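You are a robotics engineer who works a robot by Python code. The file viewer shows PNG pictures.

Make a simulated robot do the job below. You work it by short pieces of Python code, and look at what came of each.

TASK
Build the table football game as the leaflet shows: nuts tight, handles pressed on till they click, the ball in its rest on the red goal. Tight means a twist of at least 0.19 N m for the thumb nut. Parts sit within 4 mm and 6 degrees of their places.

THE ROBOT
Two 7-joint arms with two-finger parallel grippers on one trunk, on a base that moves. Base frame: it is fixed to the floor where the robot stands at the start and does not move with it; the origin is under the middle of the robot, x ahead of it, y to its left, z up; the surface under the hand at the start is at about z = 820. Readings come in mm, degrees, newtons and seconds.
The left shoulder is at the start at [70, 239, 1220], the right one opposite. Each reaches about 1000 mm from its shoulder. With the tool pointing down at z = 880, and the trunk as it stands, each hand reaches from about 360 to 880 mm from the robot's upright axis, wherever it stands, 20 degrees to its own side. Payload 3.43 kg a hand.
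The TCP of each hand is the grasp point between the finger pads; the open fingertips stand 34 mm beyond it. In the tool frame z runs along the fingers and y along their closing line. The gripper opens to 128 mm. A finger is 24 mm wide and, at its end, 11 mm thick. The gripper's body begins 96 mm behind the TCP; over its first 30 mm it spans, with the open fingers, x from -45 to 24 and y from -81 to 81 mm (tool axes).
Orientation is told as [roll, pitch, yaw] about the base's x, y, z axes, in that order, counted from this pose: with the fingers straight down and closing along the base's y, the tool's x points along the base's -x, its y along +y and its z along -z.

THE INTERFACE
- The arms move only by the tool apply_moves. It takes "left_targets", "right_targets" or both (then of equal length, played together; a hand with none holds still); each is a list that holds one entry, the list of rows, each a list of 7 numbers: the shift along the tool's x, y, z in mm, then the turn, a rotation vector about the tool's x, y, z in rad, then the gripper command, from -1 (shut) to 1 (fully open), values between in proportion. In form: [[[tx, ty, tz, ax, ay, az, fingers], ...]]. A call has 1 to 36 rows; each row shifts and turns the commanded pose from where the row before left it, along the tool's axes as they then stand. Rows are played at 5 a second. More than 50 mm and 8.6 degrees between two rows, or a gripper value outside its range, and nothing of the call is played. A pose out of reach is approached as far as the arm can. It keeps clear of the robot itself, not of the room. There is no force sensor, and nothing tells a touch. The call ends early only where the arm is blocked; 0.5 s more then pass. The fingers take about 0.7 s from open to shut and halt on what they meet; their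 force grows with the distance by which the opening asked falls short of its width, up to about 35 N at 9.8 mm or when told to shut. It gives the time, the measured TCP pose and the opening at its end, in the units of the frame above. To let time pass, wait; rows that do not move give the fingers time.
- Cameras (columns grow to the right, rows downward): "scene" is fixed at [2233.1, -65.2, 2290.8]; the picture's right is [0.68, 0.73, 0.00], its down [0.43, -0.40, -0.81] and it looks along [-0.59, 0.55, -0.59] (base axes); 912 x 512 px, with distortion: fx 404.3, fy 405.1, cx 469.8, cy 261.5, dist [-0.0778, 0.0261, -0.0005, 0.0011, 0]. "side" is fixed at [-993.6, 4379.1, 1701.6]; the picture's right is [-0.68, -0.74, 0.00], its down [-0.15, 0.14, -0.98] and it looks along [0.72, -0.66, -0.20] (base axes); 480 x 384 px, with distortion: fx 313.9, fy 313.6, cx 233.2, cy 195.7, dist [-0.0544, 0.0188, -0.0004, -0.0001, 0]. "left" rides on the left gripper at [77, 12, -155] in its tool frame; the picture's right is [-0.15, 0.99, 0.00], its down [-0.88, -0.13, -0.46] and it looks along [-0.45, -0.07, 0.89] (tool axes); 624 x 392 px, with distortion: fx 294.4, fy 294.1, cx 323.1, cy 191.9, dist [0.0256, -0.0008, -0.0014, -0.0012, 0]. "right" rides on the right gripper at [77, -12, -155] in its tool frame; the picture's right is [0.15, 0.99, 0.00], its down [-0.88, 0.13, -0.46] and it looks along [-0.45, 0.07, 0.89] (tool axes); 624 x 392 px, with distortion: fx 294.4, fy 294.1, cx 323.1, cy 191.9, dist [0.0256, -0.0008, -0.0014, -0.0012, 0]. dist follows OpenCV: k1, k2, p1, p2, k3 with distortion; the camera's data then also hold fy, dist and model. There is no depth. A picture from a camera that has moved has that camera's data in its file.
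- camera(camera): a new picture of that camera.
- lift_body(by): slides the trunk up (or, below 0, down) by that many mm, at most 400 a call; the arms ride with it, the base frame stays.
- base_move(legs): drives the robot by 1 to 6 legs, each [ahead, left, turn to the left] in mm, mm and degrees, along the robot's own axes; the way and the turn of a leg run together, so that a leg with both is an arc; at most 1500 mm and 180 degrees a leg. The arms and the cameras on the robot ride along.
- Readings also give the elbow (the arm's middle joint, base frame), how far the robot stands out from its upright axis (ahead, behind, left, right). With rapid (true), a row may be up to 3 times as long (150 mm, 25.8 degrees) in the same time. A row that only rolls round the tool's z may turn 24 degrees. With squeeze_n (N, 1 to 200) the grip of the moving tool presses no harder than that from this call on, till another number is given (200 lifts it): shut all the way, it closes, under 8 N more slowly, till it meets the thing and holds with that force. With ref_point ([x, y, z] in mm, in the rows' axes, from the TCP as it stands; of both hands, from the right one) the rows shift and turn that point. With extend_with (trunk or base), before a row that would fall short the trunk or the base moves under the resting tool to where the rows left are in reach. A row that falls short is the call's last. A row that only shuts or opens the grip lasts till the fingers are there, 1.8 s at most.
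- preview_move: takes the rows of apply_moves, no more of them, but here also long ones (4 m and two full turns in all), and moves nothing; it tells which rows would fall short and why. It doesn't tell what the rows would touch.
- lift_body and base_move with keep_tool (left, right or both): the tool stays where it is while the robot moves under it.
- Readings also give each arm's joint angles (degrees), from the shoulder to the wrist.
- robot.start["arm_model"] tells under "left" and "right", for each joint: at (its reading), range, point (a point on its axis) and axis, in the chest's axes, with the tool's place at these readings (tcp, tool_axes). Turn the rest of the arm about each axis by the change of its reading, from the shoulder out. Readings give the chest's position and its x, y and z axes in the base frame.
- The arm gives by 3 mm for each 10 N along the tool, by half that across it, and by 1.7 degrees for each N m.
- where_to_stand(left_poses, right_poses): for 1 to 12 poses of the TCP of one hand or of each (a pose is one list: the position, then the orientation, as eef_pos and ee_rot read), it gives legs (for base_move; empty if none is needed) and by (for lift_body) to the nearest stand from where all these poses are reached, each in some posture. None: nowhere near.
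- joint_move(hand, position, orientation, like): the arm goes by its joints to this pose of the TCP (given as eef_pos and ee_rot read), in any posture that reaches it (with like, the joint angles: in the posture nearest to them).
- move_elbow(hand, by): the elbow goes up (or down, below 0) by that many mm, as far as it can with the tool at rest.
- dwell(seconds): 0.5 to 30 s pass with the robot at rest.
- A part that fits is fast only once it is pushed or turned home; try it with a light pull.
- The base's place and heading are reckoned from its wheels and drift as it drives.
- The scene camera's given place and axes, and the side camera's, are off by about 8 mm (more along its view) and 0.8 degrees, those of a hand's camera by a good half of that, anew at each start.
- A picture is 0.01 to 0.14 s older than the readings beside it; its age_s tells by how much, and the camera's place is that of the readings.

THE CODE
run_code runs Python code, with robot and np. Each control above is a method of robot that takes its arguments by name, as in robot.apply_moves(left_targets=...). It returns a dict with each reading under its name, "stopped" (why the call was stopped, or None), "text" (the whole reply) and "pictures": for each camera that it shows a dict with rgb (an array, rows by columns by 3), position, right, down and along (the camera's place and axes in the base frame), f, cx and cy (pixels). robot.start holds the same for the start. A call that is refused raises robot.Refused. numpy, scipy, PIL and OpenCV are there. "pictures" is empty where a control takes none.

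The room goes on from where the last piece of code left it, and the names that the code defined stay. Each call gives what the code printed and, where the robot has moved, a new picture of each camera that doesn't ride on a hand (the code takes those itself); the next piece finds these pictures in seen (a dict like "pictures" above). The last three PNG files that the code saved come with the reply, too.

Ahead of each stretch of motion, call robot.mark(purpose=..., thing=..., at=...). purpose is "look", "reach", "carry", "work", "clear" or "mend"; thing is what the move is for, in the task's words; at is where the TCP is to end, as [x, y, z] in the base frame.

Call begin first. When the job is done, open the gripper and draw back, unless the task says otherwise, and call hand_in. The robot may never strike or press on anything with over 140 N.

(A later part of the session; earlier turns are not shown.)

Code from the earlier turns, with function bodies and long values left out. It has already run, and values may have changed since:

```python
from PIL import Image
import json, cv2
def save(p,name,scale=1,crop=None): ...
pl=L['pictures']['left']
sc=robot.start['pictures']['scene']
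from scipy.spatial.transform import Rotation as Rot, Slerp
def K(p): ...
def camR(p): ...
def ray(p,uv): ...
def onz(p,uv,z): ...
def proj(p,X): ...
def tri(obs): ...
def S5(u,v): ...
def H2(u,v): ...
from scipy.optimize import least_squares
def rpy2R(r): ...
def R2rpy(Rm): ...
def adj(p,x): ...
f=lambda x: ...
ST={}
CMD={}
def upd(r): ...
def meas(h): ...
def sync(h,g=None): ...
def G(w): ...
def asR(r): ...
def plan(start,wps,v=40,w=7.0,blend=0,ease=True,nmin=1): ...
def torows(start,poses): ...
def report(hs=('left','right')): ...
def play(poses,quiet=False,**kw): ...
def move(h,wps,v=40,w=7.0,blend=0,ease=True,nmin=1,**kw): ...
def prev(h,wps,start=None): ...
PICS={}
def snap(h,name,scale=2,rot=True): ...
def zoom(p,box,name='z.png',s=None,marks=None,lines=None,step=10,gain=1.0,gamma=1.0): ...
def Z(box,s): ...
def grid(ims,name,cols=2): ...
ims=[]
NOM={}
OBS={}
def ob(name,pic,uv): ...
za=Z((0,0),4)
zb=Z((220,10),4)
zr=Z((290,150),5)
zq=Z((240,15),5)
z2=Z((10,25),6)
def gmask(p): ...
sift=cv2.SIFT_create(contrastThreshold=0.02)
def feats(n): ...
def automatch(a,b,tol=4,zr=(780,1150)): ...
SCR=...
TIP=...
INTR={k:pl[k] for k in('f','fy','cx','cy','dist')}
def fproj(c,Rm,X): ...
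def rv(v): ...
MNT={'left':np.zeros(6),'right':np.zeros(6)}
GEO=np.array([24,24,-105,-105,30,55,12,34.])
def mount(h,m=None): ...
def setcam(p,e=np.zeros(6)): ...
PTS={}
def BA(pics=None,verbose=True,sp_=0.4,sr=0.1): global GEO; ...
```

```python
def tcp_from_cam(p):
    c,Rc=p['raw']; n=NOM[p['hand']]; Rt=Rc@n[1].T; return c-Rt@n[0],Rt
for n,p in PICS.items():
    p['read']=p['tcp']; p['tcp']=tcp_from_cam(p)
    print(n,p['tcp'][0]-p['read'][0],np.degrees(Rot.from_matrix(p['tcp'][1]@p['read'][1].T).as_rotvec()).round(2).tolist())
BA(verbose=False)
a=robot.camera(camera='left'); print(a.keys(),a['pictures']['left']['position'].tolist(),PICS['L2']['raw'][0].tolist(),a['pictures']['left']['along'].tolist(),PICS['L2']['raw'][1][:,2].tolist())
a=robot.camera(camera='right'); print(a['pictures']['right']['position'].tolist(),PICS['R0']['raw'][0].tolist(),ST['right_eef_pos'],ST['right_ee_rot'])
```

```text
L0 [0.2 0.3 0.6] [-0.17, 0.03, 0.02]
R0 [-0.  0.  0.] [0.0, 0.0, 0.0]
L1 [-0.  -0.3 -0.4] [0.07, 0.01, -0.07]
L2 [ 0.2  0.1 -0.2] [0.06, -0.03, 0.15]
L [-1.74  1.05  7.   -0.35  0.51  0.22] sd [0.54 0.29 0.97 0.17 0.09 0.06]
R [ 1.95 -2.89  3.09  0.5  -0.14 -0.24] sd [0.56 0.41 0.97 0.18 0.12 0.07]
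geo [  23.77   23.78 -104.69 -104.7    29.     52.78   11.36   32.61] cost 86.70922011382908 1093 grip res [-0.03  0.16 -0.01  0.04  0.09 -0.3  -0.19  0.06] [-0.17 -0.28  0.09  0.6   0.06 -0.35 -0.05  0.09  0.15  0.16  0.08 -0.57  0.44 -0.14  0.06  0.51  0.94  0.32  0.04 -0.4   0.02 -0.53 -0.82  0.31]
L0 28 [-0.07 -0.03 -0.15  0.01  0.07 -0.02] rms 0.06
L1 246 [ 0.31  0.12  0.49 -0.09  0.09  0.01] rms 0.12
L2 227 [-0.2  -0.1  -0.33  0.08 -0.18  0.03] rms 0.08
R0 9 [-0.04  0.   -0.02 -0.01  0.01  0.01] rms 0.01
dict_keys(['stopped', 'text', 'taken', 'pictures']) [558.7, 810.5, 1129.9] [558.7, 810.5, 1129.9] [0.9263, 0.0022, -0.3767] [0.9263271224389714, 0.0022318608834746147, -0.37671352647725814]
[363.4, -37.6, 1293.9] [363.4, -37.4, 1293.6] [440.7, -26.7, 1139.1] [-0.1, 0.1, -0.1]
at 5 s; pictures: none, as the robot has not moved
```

```python
def avgpose(a,b): return (a[0]+b[0])/2, Rot.from_matrix([a[1],b[1]]).mean().as_matrix()
for p in PICS.values(): p['tcp']=avgpose(p['tcp'],p['read'])
def snap(h,name,scale=2,show=True):
    r=robot.camera(camera=h); p=r['pictures'][h]
    p['hand']=h; p['w']=ST[h+'_grip_width']; p['read']=meas(h); p['raw']=(np.array(p['position']),camR(p))
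    p['tcp']=avgpose(tcp_from_cam(p),p['read']); setcam(p); PICS[name]=p
    if show: save(p,name+'.png',scale)
    return p
ob('corner_nl_top','L0',za(397,768)); ob('corner_nl_top','R0',zr(1016,266))
ob('wall_nl_top','L0',za(340,780)); ob('wall_nl_top','R0',zr(965,259))
ob('stud_nl_base','L0',za(374,810)); ob('stud_nl_base','R0',zr(976,301))
ob('gap_r_bot','L0',za(72,767)); ob('gap_r_bot','R0',zr(428,113))
ob('tray1','L0',za(257,567)); ob('tray1','R0',H2(881,279))
ob('bg_tbf','L0',za(60,446)); ob('bg_tbf','R0',zq(951,459))
BA(verbose=False)
for n in('corner_nl_top','wall_nl_top','stud_nl_base','stud_nl_top','gap_r_bot','tray1','bg_tbf'): print(n,PTS[n],[np.linalg.norm(proj(PICS[k],PTS[n])-uv).round(1) for k,uv in OBS[n].items()])
P=PICS['R0']
for z in (900,905):
  print(z)
  for n,uv in dict(corner_nr=(153,145),wall_nr=(212,152),gap_top_outer=(457,187),gap_top_inner=(455,225),stud_nr=(179,189),slot1a=(133,285),slot2=(128,457),slot3=(103,604),slot3l=(785,690)).items(): print(n,onz(P,zr(*uv),z))
print('stud nr top',onz(P,zr(179,217),923.5))
for n,uv in dict(a=(847,140),b=(1002,138),c=(951,459),d=(795,457),f1=(836,113),f2=(847,113),f3=(898,113),f4=(910,113),f5=(792,482),f6=(803,482),f7=(851,482),f8=(861,482)).items(): print('bg',n,onz(P,zq(*uv),868))
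P=PICS['L2']
for n,uv in dict(f1=(79,286),f2=(99,287),f3=(201,305),f4=(221,306),back_near=(414,345),back_far=(561,607),ff1=(326,604),ff3=(420,610),ff4=(436,610),ring=(396,499)).items(): print('rg',n,onz(P,z2(*uv),868))
print('ball',onz(PICS['R0'],zq(139,270),840),'cup',onz(PICS['R0'],zq(147,267),830),'nut1',onz(PICS['R0'],zq(433,352),834),'rh1',onz(PICS['R0'],zq(420,128),890))
```

```text
L [-1.75  1.11  7.02 -0.36  0.49  0.23] sd [0.54 0.29 0.97 0.17 0.09 0.05]
R [ 1.93 -2.93  3.1   0.51 -0.13 -0.25] sd [0.56 0.4  0.97 0.18 0.12 0.07]
geo [  23.67   23.69 -104.6  -104.6    29.06   52.87   11.36   32.62] cost 95.51402646418413 1117 grip res [ 0.05  0.19 -0.06  0.07  0.01 -0.3  -0.16  0.04] [-0.2  -0.31  0.09  0.58  0.09 -0.35 -0.06  0.09  0.18  0.16  0.13 -0.59  0.48 -0.23  0.12  0.43  0.96  0.36  0.05 -0.37  0.02 -0.47 -0.82  0.37]
L0 34 [-0.06 -0.02 -0.1  -0.01  0.05 -0.01] rms 0.12
L1 246 [ 0.29  0.09  0.43 -0.07  0.11 -0.05] rms 0.12
L2 227 [-0.19 -0.07 -0.29  0.08 -0.19  0.07] rms 0.08
R0 15 [-0.04  0.   -0.05 -0.01  0.02  0.02] rms 0.1
corner_nl_top [533.4 241.  899.6] [np.float64(0.4), np.float64(0.5)]
wall_nl_top [532.7 222.8 903.5] [np.float64(0.1), np.float64(0.1)]
stud_nl_base [545.1 230.2 905.5] [np.float64(0.2), np.float64(0.2)]
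stud_nl_top [544.7 231.  923.8] [np.float64(0.1), np.float64(0.1)]
gap_r_bot [533.2  69.3 847.1] [np.float64(0.4), np.float64(0.4)]
tray1 [469.4 165.2 824.4] [np.float64(0.2), np.float64(0.2)]
bg_tbf [415.7 128.7 832.5] [np.float64(0.2), np.float64(3.6)]
900
corner_nr [534.  -20.3 900. ]
wall_nr [533.6  -3.  900. ]
gap_top_outer [533.7  69.9 900. ]
gap_top_inner [546.   72.3 900. ]
stud_nr [546.8 -10.6 900. ]
slot1a [581.  -19.5 900. ]
slot2 [644.5 -12.1 900. ]
slot3 [706.5 -12.  900. ]
slot3l [707.5 229.9 900. ]
905
corner_nr [531.8 -20.5 905. ]
wall_nr [531.3  -3.5 905. ]
gap_top_outer [531.5  68.5 905. ]
gap_top_inner [543.7  70.9 905. ]
stud_nr [544.4 -11.  905. ]
slot1a [578.2 -19.7 905. ]
slot2 [640.9 -12.5 905. ]
slot3 [702.1 -12.4 905. ]
slot3l [703.1 226.4 905. ]
stud nr top [544.2 -11.1 923.5]
bg a [344.4  65.3 868. ]
bg b [338.4 103.9 868. ]
bg c [416.2 116.2 868. ]
bg d [422.1  73.2 868. ]
bg f1 [339.   60.9 868. ]
bg f2 [338.6  63.6 868. ]
bg f3 [336.8  76.3 868. ]
bg f4 [336.3  79.3 868. ]
bg f5 [428.8  74.2 868. ]
bg f6 [428.3  77.3 868. ]
bg f7 [426.4  90.6 868. ]
bg f8 [425.9  93.3 868. ]
rg f1 [798.2 524.3 868. ]
rg f2 [798.7 527.  868. ]
rg f3 [804.1 538.7 868. ]
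rg f4 [804.6 541.6 868. ]
rg back_near [816.7 564.3 868. ]
rg back_far [893.5 534.9 868. ]
rg ff1 [885.5 491.5 868. ]
rg ff3 [890.3 507.3 868. ]
rg ff4 [890.7 510.3 868. ]
rg ring [855.4 530.1 868. ]
ball [ 404.5 -115.3  840. ] cup [ 404.3 -114.7  830. ] nut1 [413.8 -30.  834. ] rh1 [358.  -42.2 890. ]
at 5 s; pictures: none, as the robot has not moved
```

```python
AM=robot.start['arm_model']
def fk(h,q,full=False):
    m=AM[h]; Rm=np.eye(3); t=np.zeros(3); ax=[];pt=[]
    for i in range(7):
        a=np.array(m['axis'][i]); a=a/np.linalg.norm(a); p=np.array(m['point'][i])
        ax.append(Rm@a); pt.append(Rm@p+t)
        Q=Rot.from_rotvec(a*np.radians(q[i]-m['at'][i])).as_matrix()
        t=Rm@(p-Q@p)+t; Rm=Rm@Q
    P=Rm@np.array(m['tcp'])+t; T=Rm@np.array(m['tool_axes']).T
    return (P,T,np.array(ax),np.array(pt)) if full else (P,T)
def chest(stand=None):
    if stand is None: return np.array(ST['chest position']),np.array(ST['chest axes']).T
    x,y,hd,dz=stand; Rc=Rot.from_euler('z',hd,degrees=True).as_matrix(); return np.array([x,y,1220+dz])+Rc@np.array([5,1,0]),Rc
def ik(h,pos,rot,q0,stand=None,it=60,margin=3):
    c,Rc=chest(stand); P=Rc.T@(np.array(pos,float)-c); T=Rc.T@asR(rot); q=np.array(q0,float); rg=np.array(AM[h]['range'])
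    for _ in range(it):
        p,Rm,ax,pt=fk(h,q,True); e=np.r_[P-p,200*Rot.from_matrix(T@Rm.T).as_rotvec()]
        if np.linalg.norm(e)<0.3: break
        J=np.r_[np.cross(ax,p-pt).T,200*ax.T]; Wt=np.ones(7)
        for _2 in range(2):
            Jw=J*Wt; dq=np.degrees(Wt*(Jw.T@np.linalg.solve(Jw@Jw.T+200*np.eye(6),e)))
            hit=((q+dq<rg[:,0]+margin)|(q+dq>rg[:,1]-margin))
            if not hit.any(): break
            Wt[hit]=0.05
        dq*=min(1,20/max(abs(dq).max(),1e-9)); q=np.clip(q+dq,rg[:,0]+margin,rg[:,1]-margin)
    return q,np.linalg.norm(e),Rc@pt[3]+c
c,Rc=chest(); p,T=fk('left',ST['left_joint angles']); print(Rc@p+c,ST['left_eef_pos'],R2rpy(Rc@T))
rng=np.random.default_rng(0)
def best_ik(h,pos,rot,stand=None,n=10):
    rg=np.array(AM[h]['range']); best=None
    for k in range(n):
        q0=AM[h]['at'] if k==0 else rg[:,0]+rng.random(7)*(rg[:,1]-rg[:,0])
        q,e,el=ik(h,pos,rot,q0,stand,40)
        if e<1 and el[2]>1000:
            mg=np.min(np.minimum(q-rg[:,0],rg[:,1]-q))
            if best is None or mg>best[0]: best=(mg,q,el)
    return best
key={'right':dict(bg_pick=([380,100,885],[0,0,98]),bg_place=([955,109,912],[0,0,0]),bg_place_t=([945,109,912],[0,-20,0]),ball=([404,-115,868],[0,0,0]),nut1=([414,-30,855],[0,0,0]),nut_fr=([925,-11,945],[0,0,0]),nut_nr=([545,-11,945],[0,0,0]),rh1=([358,-42,880],[0,0,0]),strip=([390,372,875],[0,0,90])),
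     'left':dict(rg_pick=([850,530,885],[0,0,-111]),rg_place=([517,109,912],[0,0,0]),rodR3=([728,601,910],[0,0,90]),rodB1=([890,109,925],[0,0,90]),nut_fl=([925,231,945],[0,0,0]),strip=([390,372,875],[0,0,90]),bh=([959,419,880],[0,0,0]),nut2=([396,626,855],[0,0,0]))}
for stand in [(0,0,0,0),(100,150,0,0),(150,200,0,0),(150,200,0,100),(200,200,0,100)]:
    print(stand)
    for h in key:
        o=[]
        for n,(p_,r_) in key[h].items():
            b=best_ik(h,p_,r_,stand,6); o.append(f"{n}:{'--' if b is None else int(b[0])}")
        print('  ',h,' '.join(o))
P=PICS['L0']
for n,uv in dict(s1e1=(1221,85),s1e2=(1227,146),s2e1=(1237,178),s2e2=(1245,234),s1b=(1188,121),s2b=(1205,212),s1f1=(46,293),s1f2=(78,348),s2f1=(99,378),s2f2=(130,427)).items(): print(n,onz(P,za(*uv),846))
```

```text
[ 714.3  810.1 1067.9] [719.1, 812.3, 1063.2] [ -0.  -41.2   4.3]
(0, 0, 0, 0)
   right bg_pick:17 bg_place:-- bg_place_t:-- ball:10 nut1:18 nut_fr:-- nut_nr:37 rh1:9 strip:--
   left rg_pick:-- rg_place:28 rodR3:25 rodB1:-- nut_fl:-- strip:8 bh:-- nut2:38
(100, 150, 0, 0)
   right bg_pick:-- bg_place:-- bg_place_t:28 ball:-- nut1:-- nut_fr:25 nut_nr:12 rh1:-- strip:4
   left rg_pick:28 rg_place:16 rodR3:27 rodB1:-- nut_fl:-- strip:-- bh:-- nut2:7
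(150, 200, 0, 0)
   right bg_pick:-- bg_place:25 bg_place_t:40 ball:-- nut1:-- nut_fr:20 nut_nr:3 rh1:-- strip:7
   left rg_pick:38 rg_place:14 rodR3:6 rodB1:10 nut_fl:-- strip:-- bh:19 nut2:--
(150, 200, 0, 100)
   right bg_pick:-- bg_place:7 bg_place_t:38 ball:-- nut1:-- nut_fr:28 nut_nr:7 rh1:-- strip:11
   left rg_pick:33 rg_place:20 rodR3:21 rodB1:6 nut_fl:23 strip:-- bh:16 nut2:5
(200, 200, 0, 100)
   right bg_pick:-- bg_place:33 bg_place_t:39 ball:-- nut1:-- nut_fr:26 nut_nr:-- rh1:-- strip:6
   left rg_pick:41 rg_place:12 rodR3:37 rodB1:18 nut_fl:-- strip:-- bh:43 nut2:--
s1e1 [359.8 573.4 846. ]
s1e2 [377.  572.3 846. ]
s2e1 [386.7 574.  846. ]
s2e2 [403.7 573.8 846. ]
s1b [368.2 560.9 846. ]
s2b [395.1 561.5 846. ]
s1f1 [367.1 169.8 846. ]
s1f2 [384.6 169.1 846. ]
s2f1 [394.7 169.9 846. ]
s2f2 [411.5 170.1 846. ]
at 5 s; pictures: none, as the robot has not moved
```

```python
sd=robot.start['pictures']['side']
PICS['side0']=sd; PICS['scene0']=sc
zoom(sd,(340,190,470,290),'a.png',gamma=0.6,marks=[[307,-188,818],[307,1064,818],[307,-188,0],[307,1064,0],[0,0,0],[299,0,0]])
zoom(sc,(170,320,300,480),'b.png',gamma=0.6)
for z in(200,250,300): print(z,onz(PICS['R0'],H2(765,28),z),onz(PICS['R0'],H2(812,0),z),onz(PICS['R0'],H2(600,3),z),onz(PICS['L0'],H2(135,33),z),onz(PICS['L0'],H2(70,0),z))
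print(onz(PICS['R0'],H2(438,2),818),onz(PICS['R0'],H2(450,560),818),onz(PICS['R0'],H2(1245,97),818))
```

```text
a.png box (340, 190, 470, 290) scale 10
b.png box (170, 320, 300, 480) scale 6
200 [252.2 126.4 200. ] [206.2 189.1 200. ] [ 258.7 -134.3  200. ] [ 218.2 -174.6  200. ] [ 167.2 -244.8  200. ]
250 [257.3 118.7 250. ] [213.3 178.6 250. ] [ 263.4 -130.   250. ] [ 225.7 -139.5  250. ] [ 177.1 -206.5  250. ]
300 [262.3 111.1 300. ] [220.5 168.1 300. ] [ 268.1 -125.7  300. ] [ 233.2 -104.4  300. ] [ 186.9 -168.2  300. ]
[ 333.5 -188.2  818. ] [ 831.3 -180.1  818. ] [308.4 374.8 818. ]
at 5 s; pictures: a.png, b.png
```

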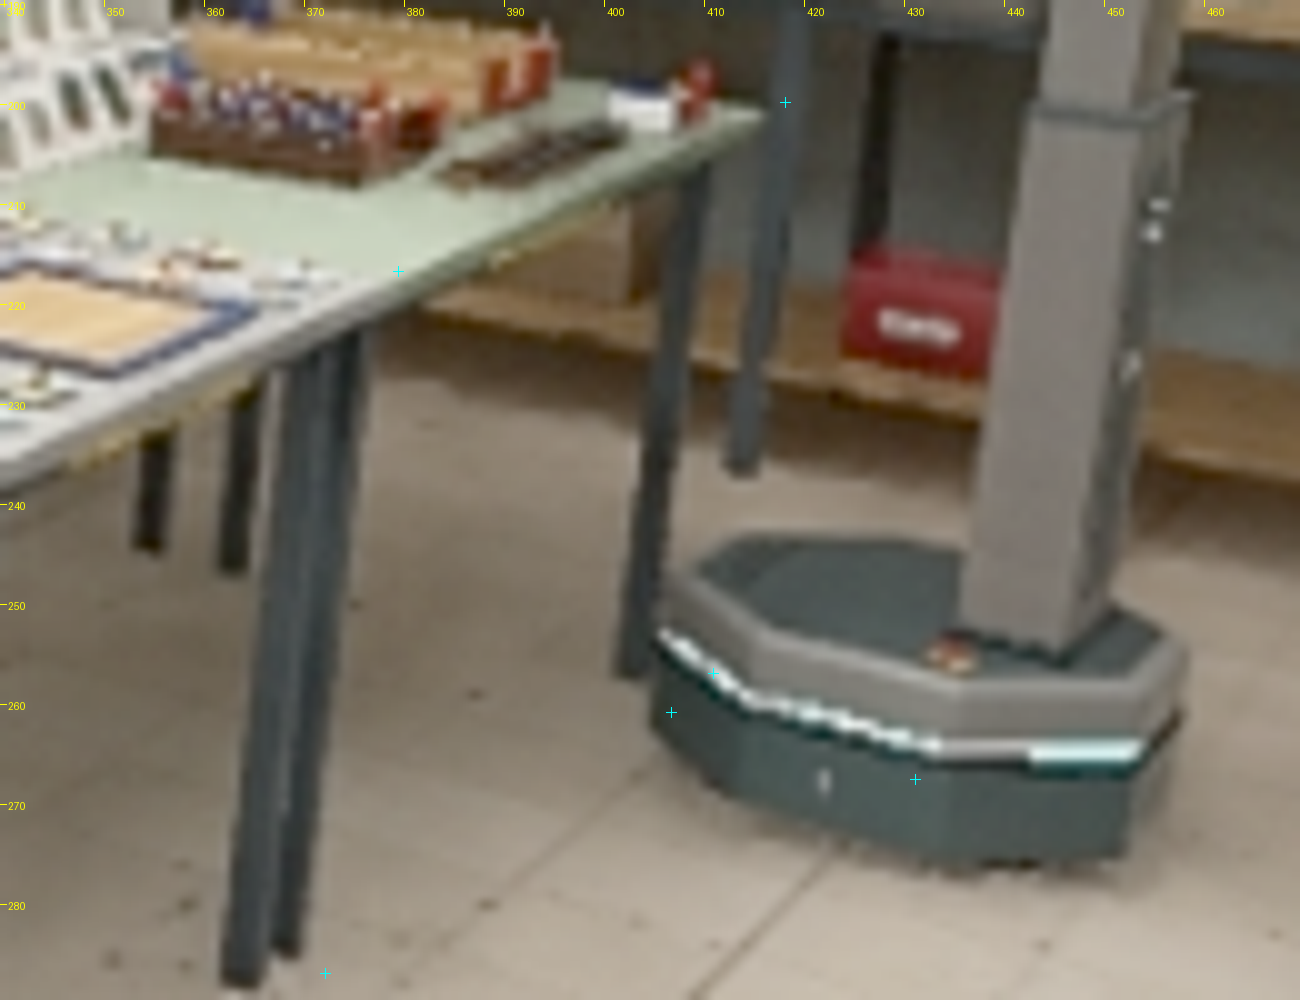

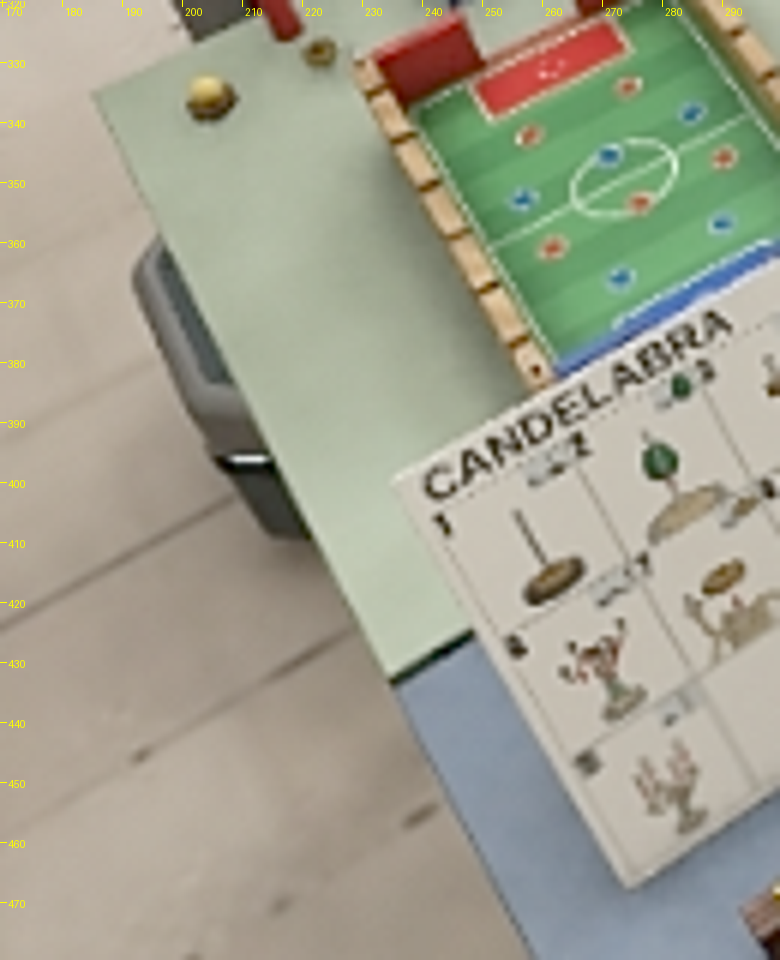

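```python
def rod_(a,th):
    x,y,z=a;c,s=np.cos(th),np.sin(th);C=1-c
    return np.array([[c+x*x*C,x*y*C-z*s,x*z*C+y*s],[y*x*C+z*s,c+y*y*C,y*z*C-x*s],[z*x*C-y*s,z*y*C+x*s,c+z*z*C]])
AMA={h:(np.array(AM[h]['axis'])/np.linalg.norm(AM[h]['axis'],axis=1,keepdims=True),np.array(AM[h]['point']),np.array(AM[h]['at']),np.array(AM[h]['tcp']),np.array(AM[h]['tool_axes']).T) for h in AM}
def fk(h,q,full=False):
    A,Pn,at,tc,ta=AMA[h]; Rm=np.eye(3); t=np.zeros(3); ax=np.zeros((7,3));pt=np.zeros((7,3))
    for i in range(7):
        ax[i]=Rm@A[i]; pt[i]=Rm@Pn[i]+t; Q=rod_(A[i],np.radians(q[i]-at[i])); t=Rm@(Pn[i]-Q@Pn[i])+t; Rm=Rm@Q
    return (Rm@tc+t,Rm@ta,ax,pt) if full else (Rm@tc+t,Rm@ta)
def dirv(a): return np.array([np.cos(np.radians(a)),np.sin(np.radians(a)),0])
UP=np.array([0,0,1.])
def both(lw,rw,v=40,w=7.,blend=0,**kw):
    a=plan(CMD['left'],lw,v,w,blend); b=plan(CMD['right'],rw,v,w,blend); n=max(len(a),len(b))
    return play({'left':plan(CMD['left'],lw,v,w,blend,nmin=n),'right':plan(CMD['right'],rw,v,w,blend,nmin=n)},**kw)
def pv(h,wps):
    ps=[];cur=list(CMD[h])
    for wp in wps:
        cur=[np.array(wp[0],float) if wp[0] is not None else cur[0],asR(wp[1]) if len(wp)>1 and wp[1] is not None else cur[1],cur[2]]; ps.append(cur)
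    r=robot.preview_move(**{h+'_targets':[torows(CMD[h],ps)]}); print(h,r['text'])
bg_back=np.array([377.3,110,868]); bg_yaw=98.6
bg_tcp=bg_back-dirv(bg_yaw)*10.5
Rb=rpy2R([0,-15,bg_yaw]); pre=bg_tcp-Rb[:,2]*95
print(bg_tcp,pre)
pv('right',[(pre,Rb),(bg_tcp,Rb),(bg_tcp+UP*130,Rb)])
pv('left',[([650,400,1060],[0,0,-60])])
```

```text
[378.9  99.6 868. ] [382.5  75.3 959.8]
right every row is in reach
left every row is in reach
at 5 s; pictures: scene, side
```

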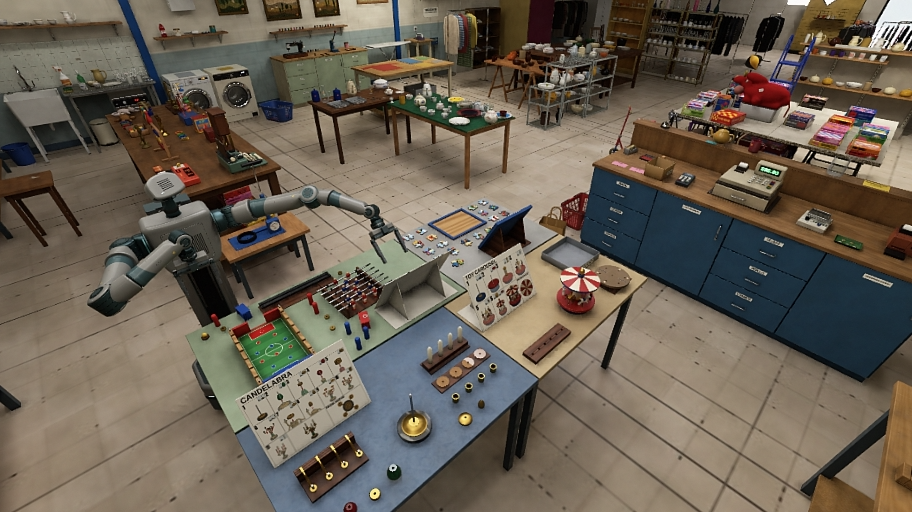

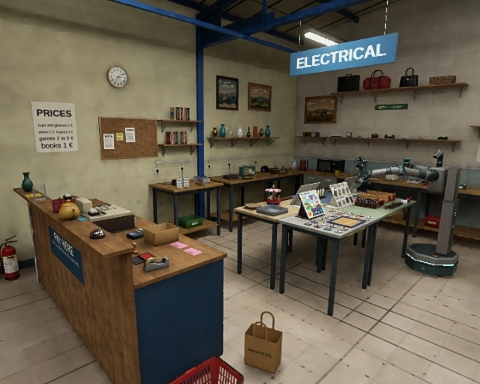

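```python
A=np.array([PTS[n] for n in PTS if n.startswith('auto_L1_L2')]); A=A[(A[:,1]>610)&(A[:,0]>780)&(A[:,0]<960)]
cf=np.polyfit(A[:,2],A[:,0],1); print('leaflet x(z)',np.polyval(cf,[820,950,1000,1050]))
def onplane(p,uv,pt,nrm):
    d=ray(p,uv); o=np.array(p['position']); return o+d*((np.array(pt)-o)@nrm)/(d@nrm)
c0=A.mean(0); nl=np.linalg.svd(A-c0)[2][2]
print([onplane(PICS['L2'],H2(*uv),c0,nl) for uv in[(239,56),(360,581)]])
robot.mark(purpose='reach',thing='blue goal',at=bg_tcp.tolist())
both([([690,375,1040],[0,20,-111],G(110))],[(pre,Rb,G(108))])
p=snap('right','R1'); p=snap('left','L3')
```

```text
leaflet x(z) [794.9 862.6 888.7 914.7]
[array([790. , 619.7, 826.2]), array([ 933.3,  632.5, 1086. ])]
left pos [ 689.7  374.4 1041.9] rot [   0.2   20.  -110.8] w 110.1 | meas-cmd [-0.3 -0.6  1.9] [-0.1 -0.2  0.1] J [-57. 146.  40.  90. 100. -70. -66.]
right pos [383.3  74.5 960.2] rot [  0.  -14.8  98.7] w 108.4 | meas-cmd [ 0.8 -0.8  0.4] [-0.2 -0.   0.1] J [ 79.  13. -84. 127.  79. -85.  14.]
t 10.5 stopped None chest [5.5, 0.6, 1219.6]
at 10 s; pictures: scene, side, R1.png, L3.png
```

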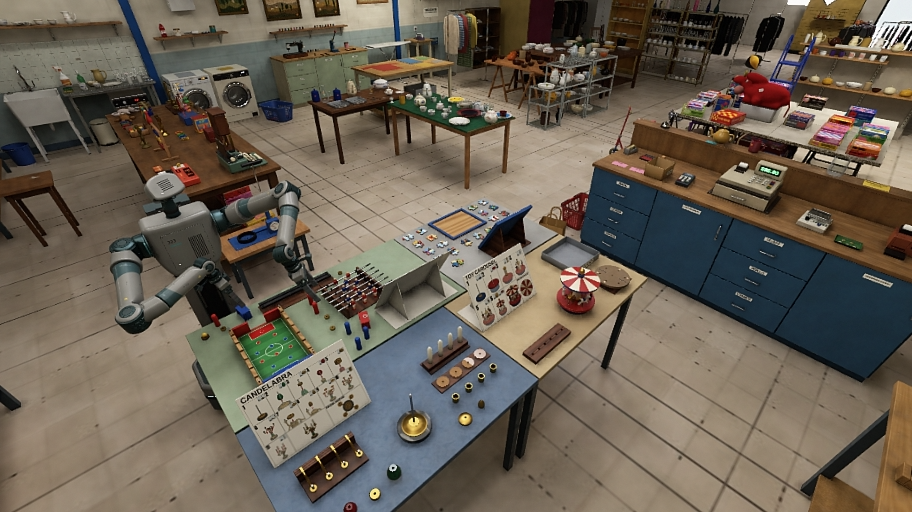

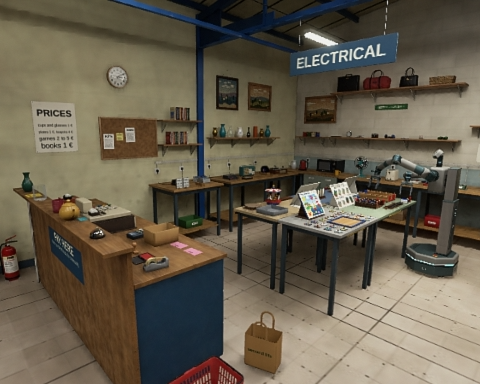

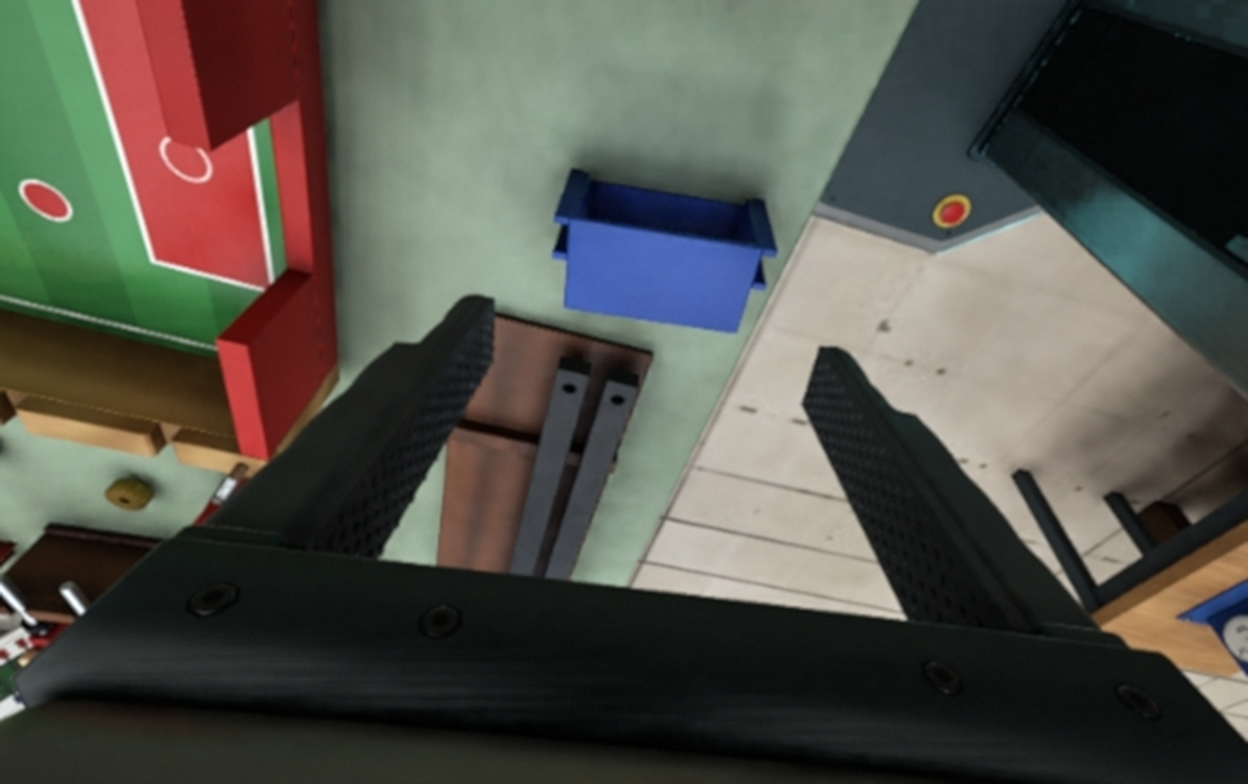

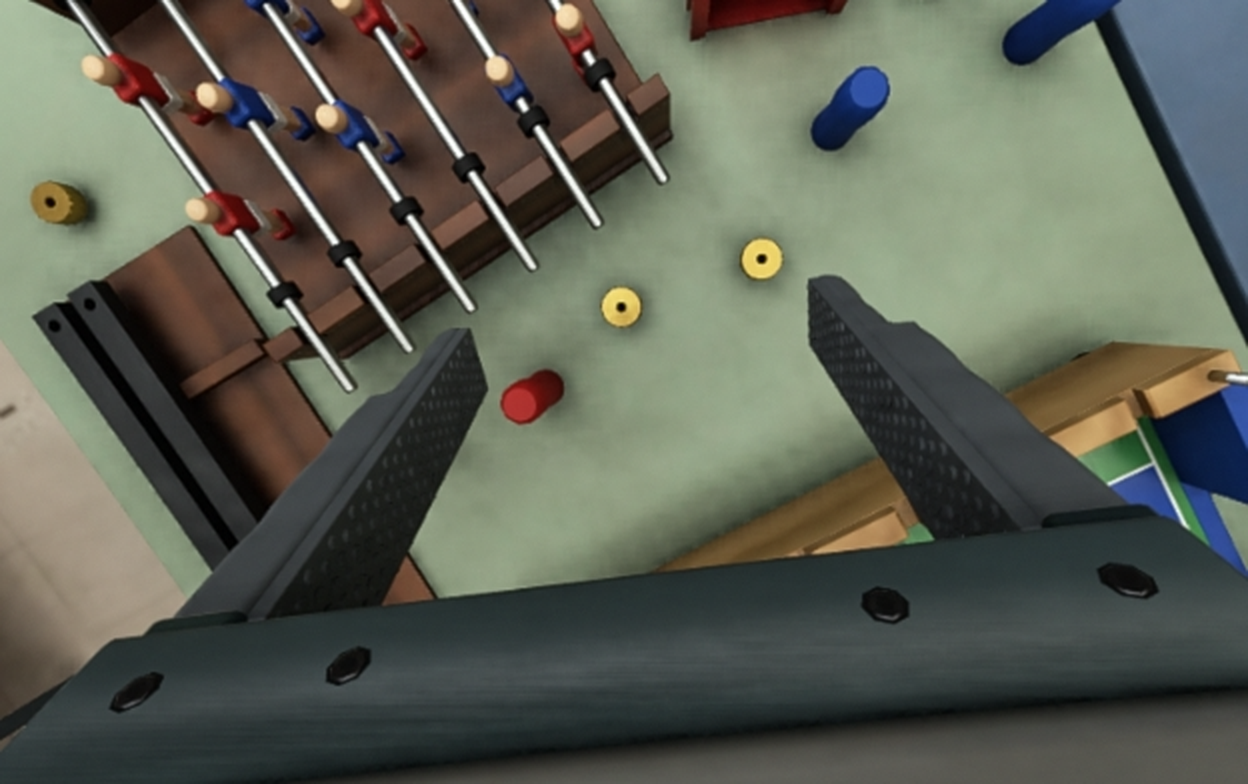

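```python
zoom('R1',(240,75,400,215),'a.png',s=7,gamma=0.7); zoom('R1',(0,30,180,265),'b.png',s=5,gamma=0.7); zoom('L3',(0,0,460,220),'c.png',s=3,gamma=0.7,step=20)
```

```text
a.png box (240, 75, 400, 215) scale 7
b.png box (0, 30, 180, 265) scale 5
c.png box (0, 0, 460, 220) scale 3
at 10 s; pictures: a.png, b.png, c.png
```

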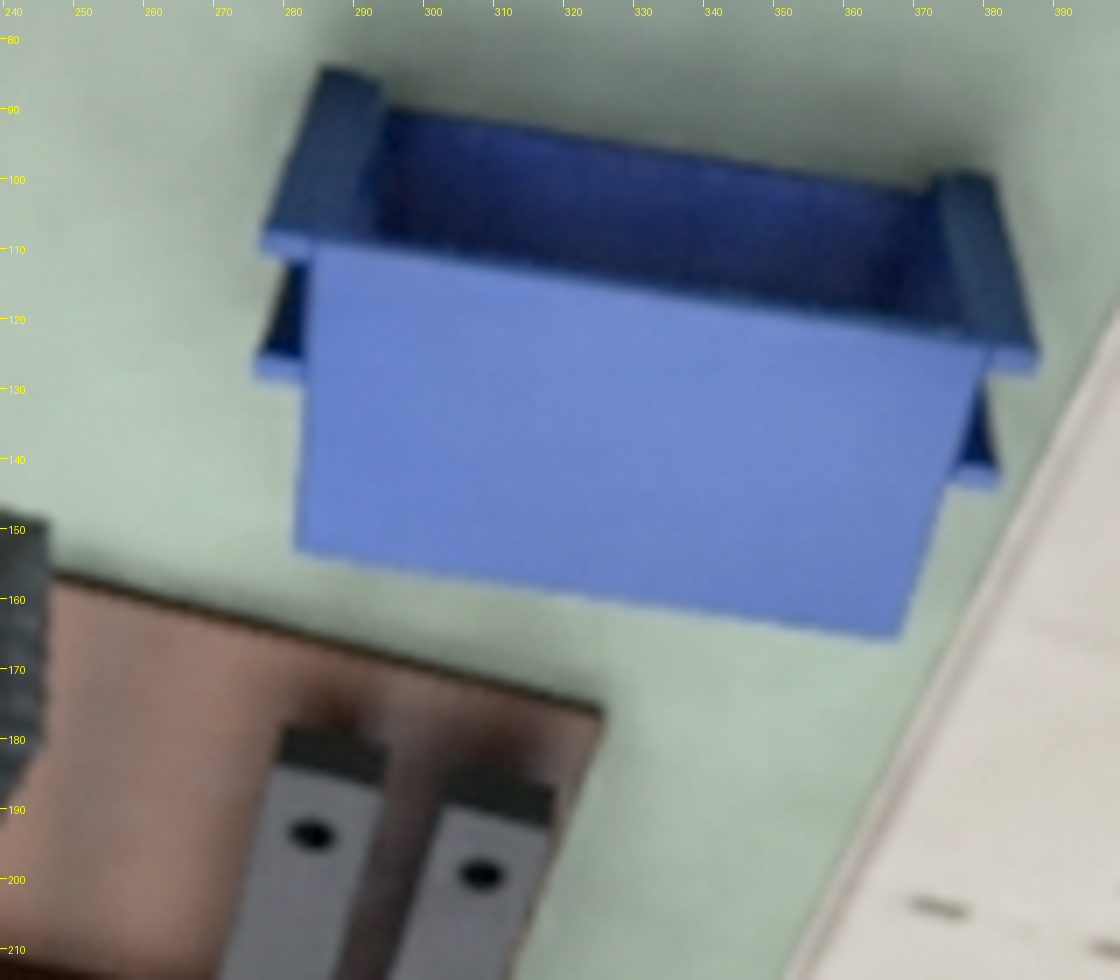

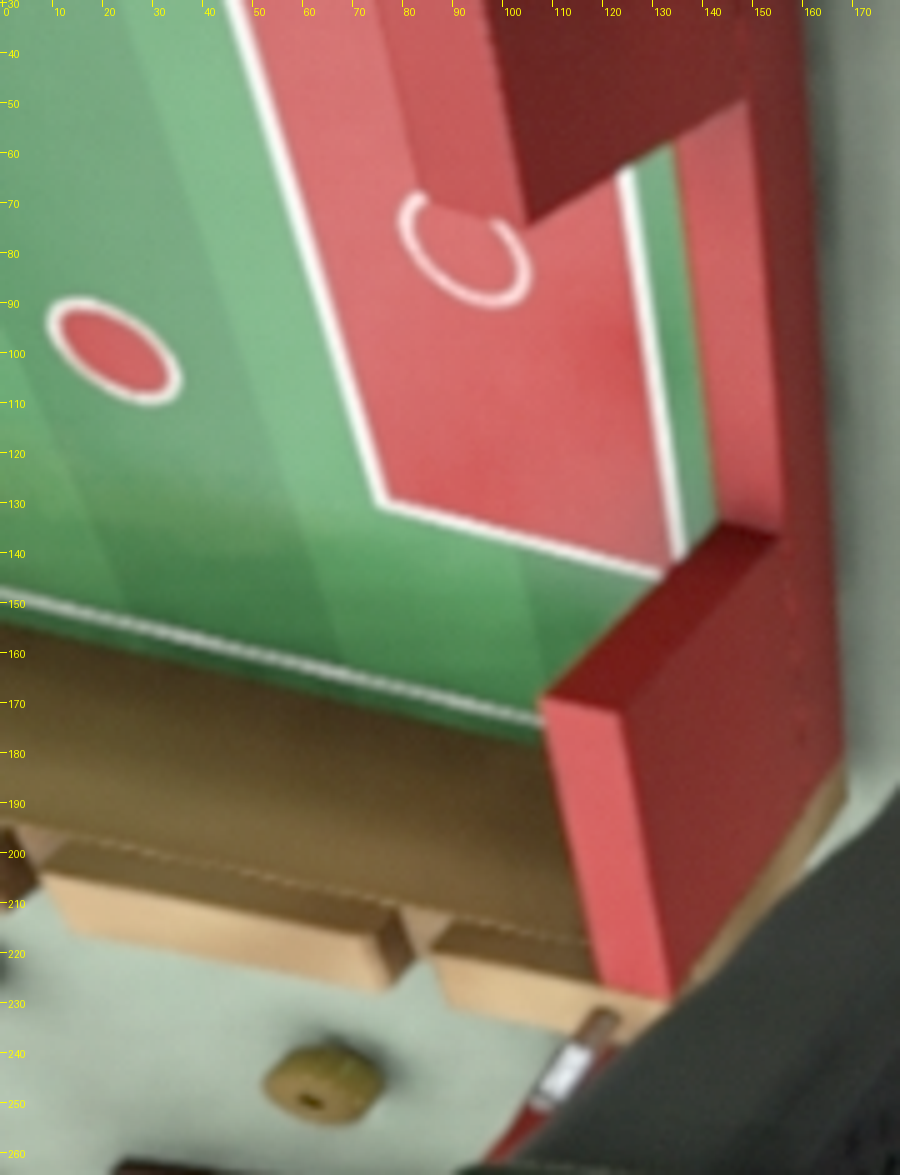

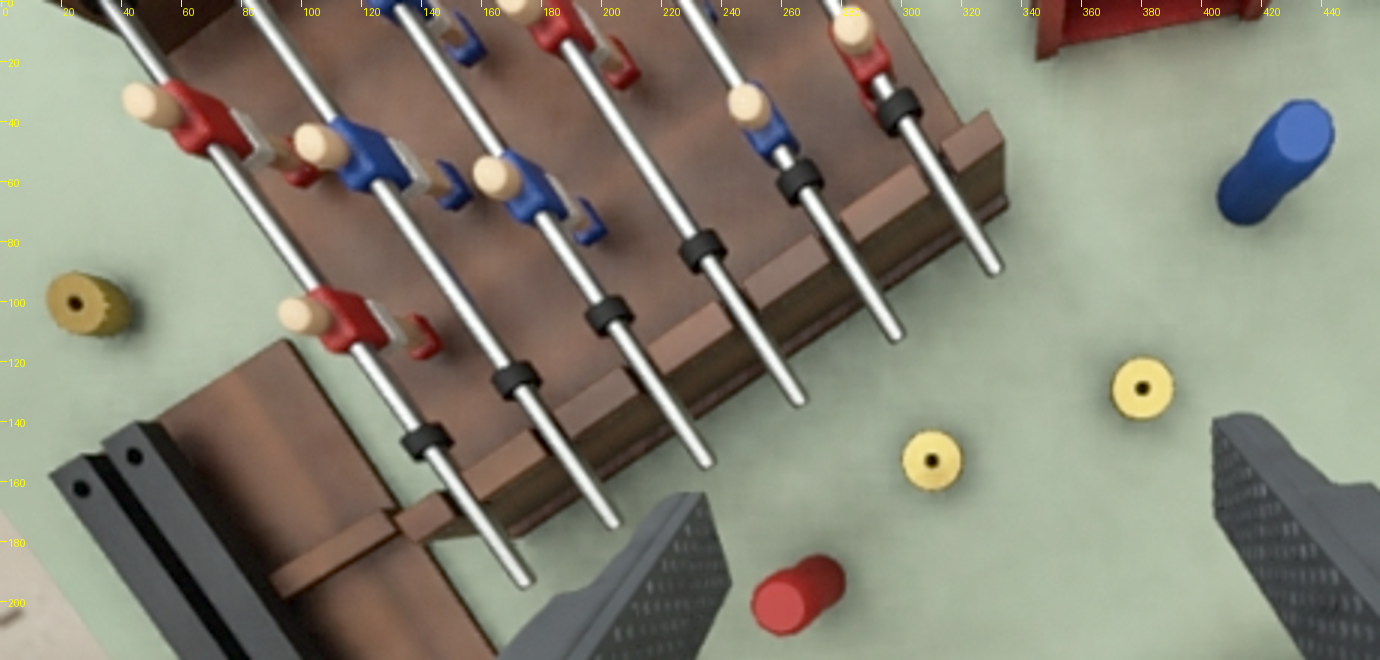

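```python
A_=Z((240,75),7); B_=Z((0,30),5); C_=Z((0,0),3)
del OBS['bg_tbf']
for n,a,b in [('bg_f_xp',(258,232),(792,482)),('bg_f_xm',(1042,350),(836,113)),('bg_b_xp',(294,551),(951,459)),('bg_b_xm',(899,640),(1002,138)),('bg_f4_xp',(252,378),(861,482)),('bg_f4_xm',(996,488),(910,113))]:
    ob(n,'R1',A_(*a)); ob(n,'R0',zq(*b))
ob('s2a','R1',A_(312,834)); ob('s1a','R1',A_(481,874))
ob('d2l','R1',B_(114,350)); ob('c_red','R1',B_(464,246)); ob('gap_r_bot','R1',B_(747,98)); ob('wall_nl_top','R1',B_(675,1001)); ob('stud_nl_top','R1',B_(546,1100))
ob('gap_r_top','R1',B_(526,229)); ob('gap_r_top','R0',zr(457,187))
ob('gap_l_top','R1',B_(621,712)); ob('gap_l_top','L0',za(160,800))
ob('gap_l_bot','R1',B_(782,537)); ob('gap_l_bot','L0',za(252,743))
ob('gap_l_topin','R1',B_(540,697)); ob('gap_l_topin','L0',za(144,808)); del OBS['gap_l_topin']
ob('nut3','L0',zb(103,897)); ob('nut3','R1',B_(311,1101)); ob('nut3','L3',C_(932,460)); ob('nut4','L3',C_(1142,388))
ob('nut2','L0',zb(526,156)); ob('nut2','L3',C_(75,303))
ob('s1b','L0',za(1188,121)); ob('s1b','L3',C_(81,489)); ob('s2b','L0',za(1205,212)); ob('s2b','L3',C_(135,456))
for n,a,b in [('cR2a',(208,591),(427,441)),('cB1a',(239,693),(516,379)),('hR2a',(343,578),(298,315)),('hR2b',(570,532),(143,103)),('hB1',(476,657),(317,144)),('eR2a',(45,626),(527,583)),('eB1a',(83,724),(614,523)),('eB2a',(119,815),(708,463)),('eR1a',(150,897),(799,401)),('eB3a',(182,976),(898,338)),('eR3a',(208,1048),(997,270))]:
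    ob(n,'L0',zb(*a)); ob(n,'L3',C_(*b))
for n,b in [('cB2a',(609,316)),('cR1a',(702,249)),('cB3a',(800,180)),('cR3a',(898,110)),('hB2a',(494,176)),('hB3a',(748,103)),('hR3a',(853,30))]: ob(n,'L3',C_(*b))
ob('bh1','L3',C_(1302,130)); ob('bh1','L1',za(614,796))
ob('stud_fl_base','L1',za(233,986)); ob('stud_fl_base','L3',H2(1214,376))
TIP+=[('left',110.1,-1,1,C_(704,492)),('left',110.1,-1,-1,C_(732,583)),('left',110.1,1,1,C_(1212,420)),('left',110.1,1,-1,C_(1214,516))]
BA()
```

```text
L [-2.38  1.11  6.08 -0.16  0.47  0.23] sd [0.35 0.23 0.73 0.09 0.07 0.05]
R [ 1.3  -2.93  2.15  0.7  -0.1  -0.22] sd [0.36 0.29 0.72 0.1  0.08 0.06]
geo [  23.2    23.21 -105.37 -105.38   29.05   52.86   11.32   31.86] cost 114.96690714494305 1269 grip res [ 0.    0.37 -0.07  0.17 -0.01 -0.39 -0.23 -0.13] [-0.26 -0.14  0.09  0.67  0.09 -0.45 -0.09 -0.08  0.11  0.29 -0.02 -0.52  0.43 -0.17  0.14  0.4   0.86  0.45 -0.09 -0.36 -0.03 -0.45 -0.76  0.33]
L0 50 [ 0.04  0.13 -0.16  0.02  0.03  0.03] rms 0.18
L1 248 [ 0.08  0.01  0.62 -0.08  0.13 -0.08] rms 0.13
L2 227 [-0.24 -0.16 -0.44  0.08 -0.17  0.05] rms 0.08
L3 25 [ 0.12  0.06  0.07  0.01 -0.   -0.05] rms 0.18
R0 21 [ 0.08  0.16 -0.06  0.03 -0.    0.01] rms 0.14
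R1 17 [-0.08 -0.2  -0.03 -0.04 -0.   -0.03] rms 0.1
c_red [579.  109.6 847.5] [0.1 0.1 0. ]
d2l [640.7 149.3 847.9] [0.1 0.3 0.1]
d2r [640.8  69.5 847.3] [0. 0.]
b3r [702.7  41.2 847.7] [0.1 0.1]
b3m [703.1 109.3 847.5] [0.1 0.1]
box_r [603.5  52.4 847.7] [0.1 0.1]
stud_nl_top [544.5 231.6 924.5] [0.3 0.2 0.2]
s1a [375.1 181.9 847.4] [0.1 0.2 0.2]
s2a [402.5 182.3 847.4] [0.  0.1 0.1]
hB2a [603.7 553.7 899.7] [0.2 0.5 1. ]
hB2b [598.7 633.8 899.4] [0.1 0.1]
hR1 [640.8 596.1 898.8] [0.1 0.1]
hB3a [689.4 531.3 899.5] [0.1 0.1 0.2]
hB3b [685.  599.1 900.3] [0.2 0.1]
hB3c [680.1 667.3 900.9] [0.2 0.1]
hR3a [731.  533.3 899.8] [0.7 0.3 0.6]
hR3b [726.4 601.7 901.2] [0.2 0.1]
hR3c [721.6 669.8 901.7] [0.1 0. ]
cB2a [607.2 502.5 882.5] [0.3 0.2 0.2]
cB2b [595.1 684.7 882.3] [0.2 0.1]
cR1a [648.7 505.4 883.1] [0.4 0.3 0.2]
cR1b [635.2 687.5 885.4] [0.2 0.1]
cB3a [690.3 507.6 883.8] [0.2 0.6 1. ]
cB3b [678.  689.4 883.9] [0.1 0. ]
cR3a [732.2 510.6 884.1] [0.3 0.6 0.4]
cR3b [719.5 692.7 884.8] [0.2 0.2]
nut4 [770.8 386.8 834.7] [0.2 0.  0.1]
eR3b [711.8 789.3 886.1] [0.2 0.2]
rg_bf [799.4 521.7 815.8] [0.8 0.3]
rg_bb [822.5 558.1 812.9] [0.1 0.1]
rg_tf [798.5 522.1 866.2] [0.2 0.1]
corner_nl_top [533.1 241.5 900. ] [0.5 0.5]
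wall_nl_top [532.2 223.4 903.8] [0.2 0.1 0.2]
stud_nl_base [544.8 230.8 905.8] [0.2 0.2]
gap_r_bot [532.3  70.2 847.4] [0.6 0.3 0.1]
tray1 [468.9 165.8 824.9] [0.2 0.2]
bg_f_xp [428.2  74.4 870.2] [0.1 0.1]
bg_f_xm [338.3  61.3 868.4] [0.1 0.2]
bg_b_xp [415.9 117.2 867.4] [0. 0.]
bg_b_xm [337.9 104.7 868.6] [0.1 0.1]
bg_f4_xp [425.6  94.  868.1] [0. 0.]
bg_f4_xm [335.8  79.7 868.9] [0. 0.]
gap_r_top [530.5  68.5 907. ] [0. 0.]
gap_l_top [534.  153.1 900.9] [0.2 1.3]
gap_l_bot [531.4 148.7 851.2] [0.2 0.5]
nut3 [680.6 403.3 834.5] [0.1 0.1 0.1]
nut2 [399.9 630.6 834.2] [0.2 0.1]
s1b [367.5 561.2 847.3] [0.1 0.1]
s2b [394.4 561.8 846.7] [0.1 0. ]
cR2a [523.3 497.1 882.1] [0.4 0.3]
cB1a [565.1 499.7 883.1] [0.4 0.2]
hR2a [518.9 548.1 900.3] [0.2 0.1]
hR2b [513.9 627.7 900.7] [0.3 0.2]
hB1 [556.2 590.5 899.4] [0. 0.]
eR2a [527.5 434.6 882.9] [0.2 0.1]
eB1a [568.8 437.8 883.7] [0.3 0.2]
eB2a [611.1 440.1 882.8] [0.1 0. ]
eR1a [652.  442.9 883.2] [0.3 0.2]
eB3a [694.8 445.2 882.2] [0.3 0.2]
eR3a [736.9 448.  882.4] [0.2 0.1]
bh1 [847.1 435.8 887.5] [0.2 0.6]
stud_fl_base [921.7 230.4 908.5] [0.8 0.2]
at 10 s; pictures: none, as the robot has not moved
```

```python
def off(h):
    p,Rm=meas(h); return p-CMD[h][0]
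def grip(h,g,n=1,**kw):
    return play({h:[[CMD[h][0],CMD[h][1],g]]*n},**kw)
bg_yaw=98.8; Rb=rpy2R([0,-15,bg_yaw]); bg_tcp=np.array([376.9,111.0,868.6])-dirv(bg_yaw)*10.5
o=PICS['R1']['tcp'][0]-CMD['right'][0]; print(o)
move('right',[(bg_tcp-o*0.7,Rb)],v=30)
p=snap('right','R2')
grip('right',-1)
p=snap('right','R3')
```

```text
[ 0.8 -0.7  0.6]
right pos [377.2 100.1 868.4] rot [ -0.2 -14.8  99. ] w 108.4 | meas-cmd [-0.7 -1.   0.2] [-0.2 -0.2  0.1] J [ 71.  11. -92. 122.  68. -81.  12.]
t 11.8 stopped None chest [5.5, 0.7, 1219.6]
right pos [377.1 100.6 868.6] rot [  0.1 -14.8  99.1] w 78.2 | meas-cmd [-0.8 -0.5  0.4] [-0.2  0.1  0.3] J [ 71.  11. -92. 122.  68. -81.  12.]
t 13.1 stopped None chest [5.5, 0.6, 1219.6]
at 13 s; pictures: scene, side, R2.png, R3.png
```

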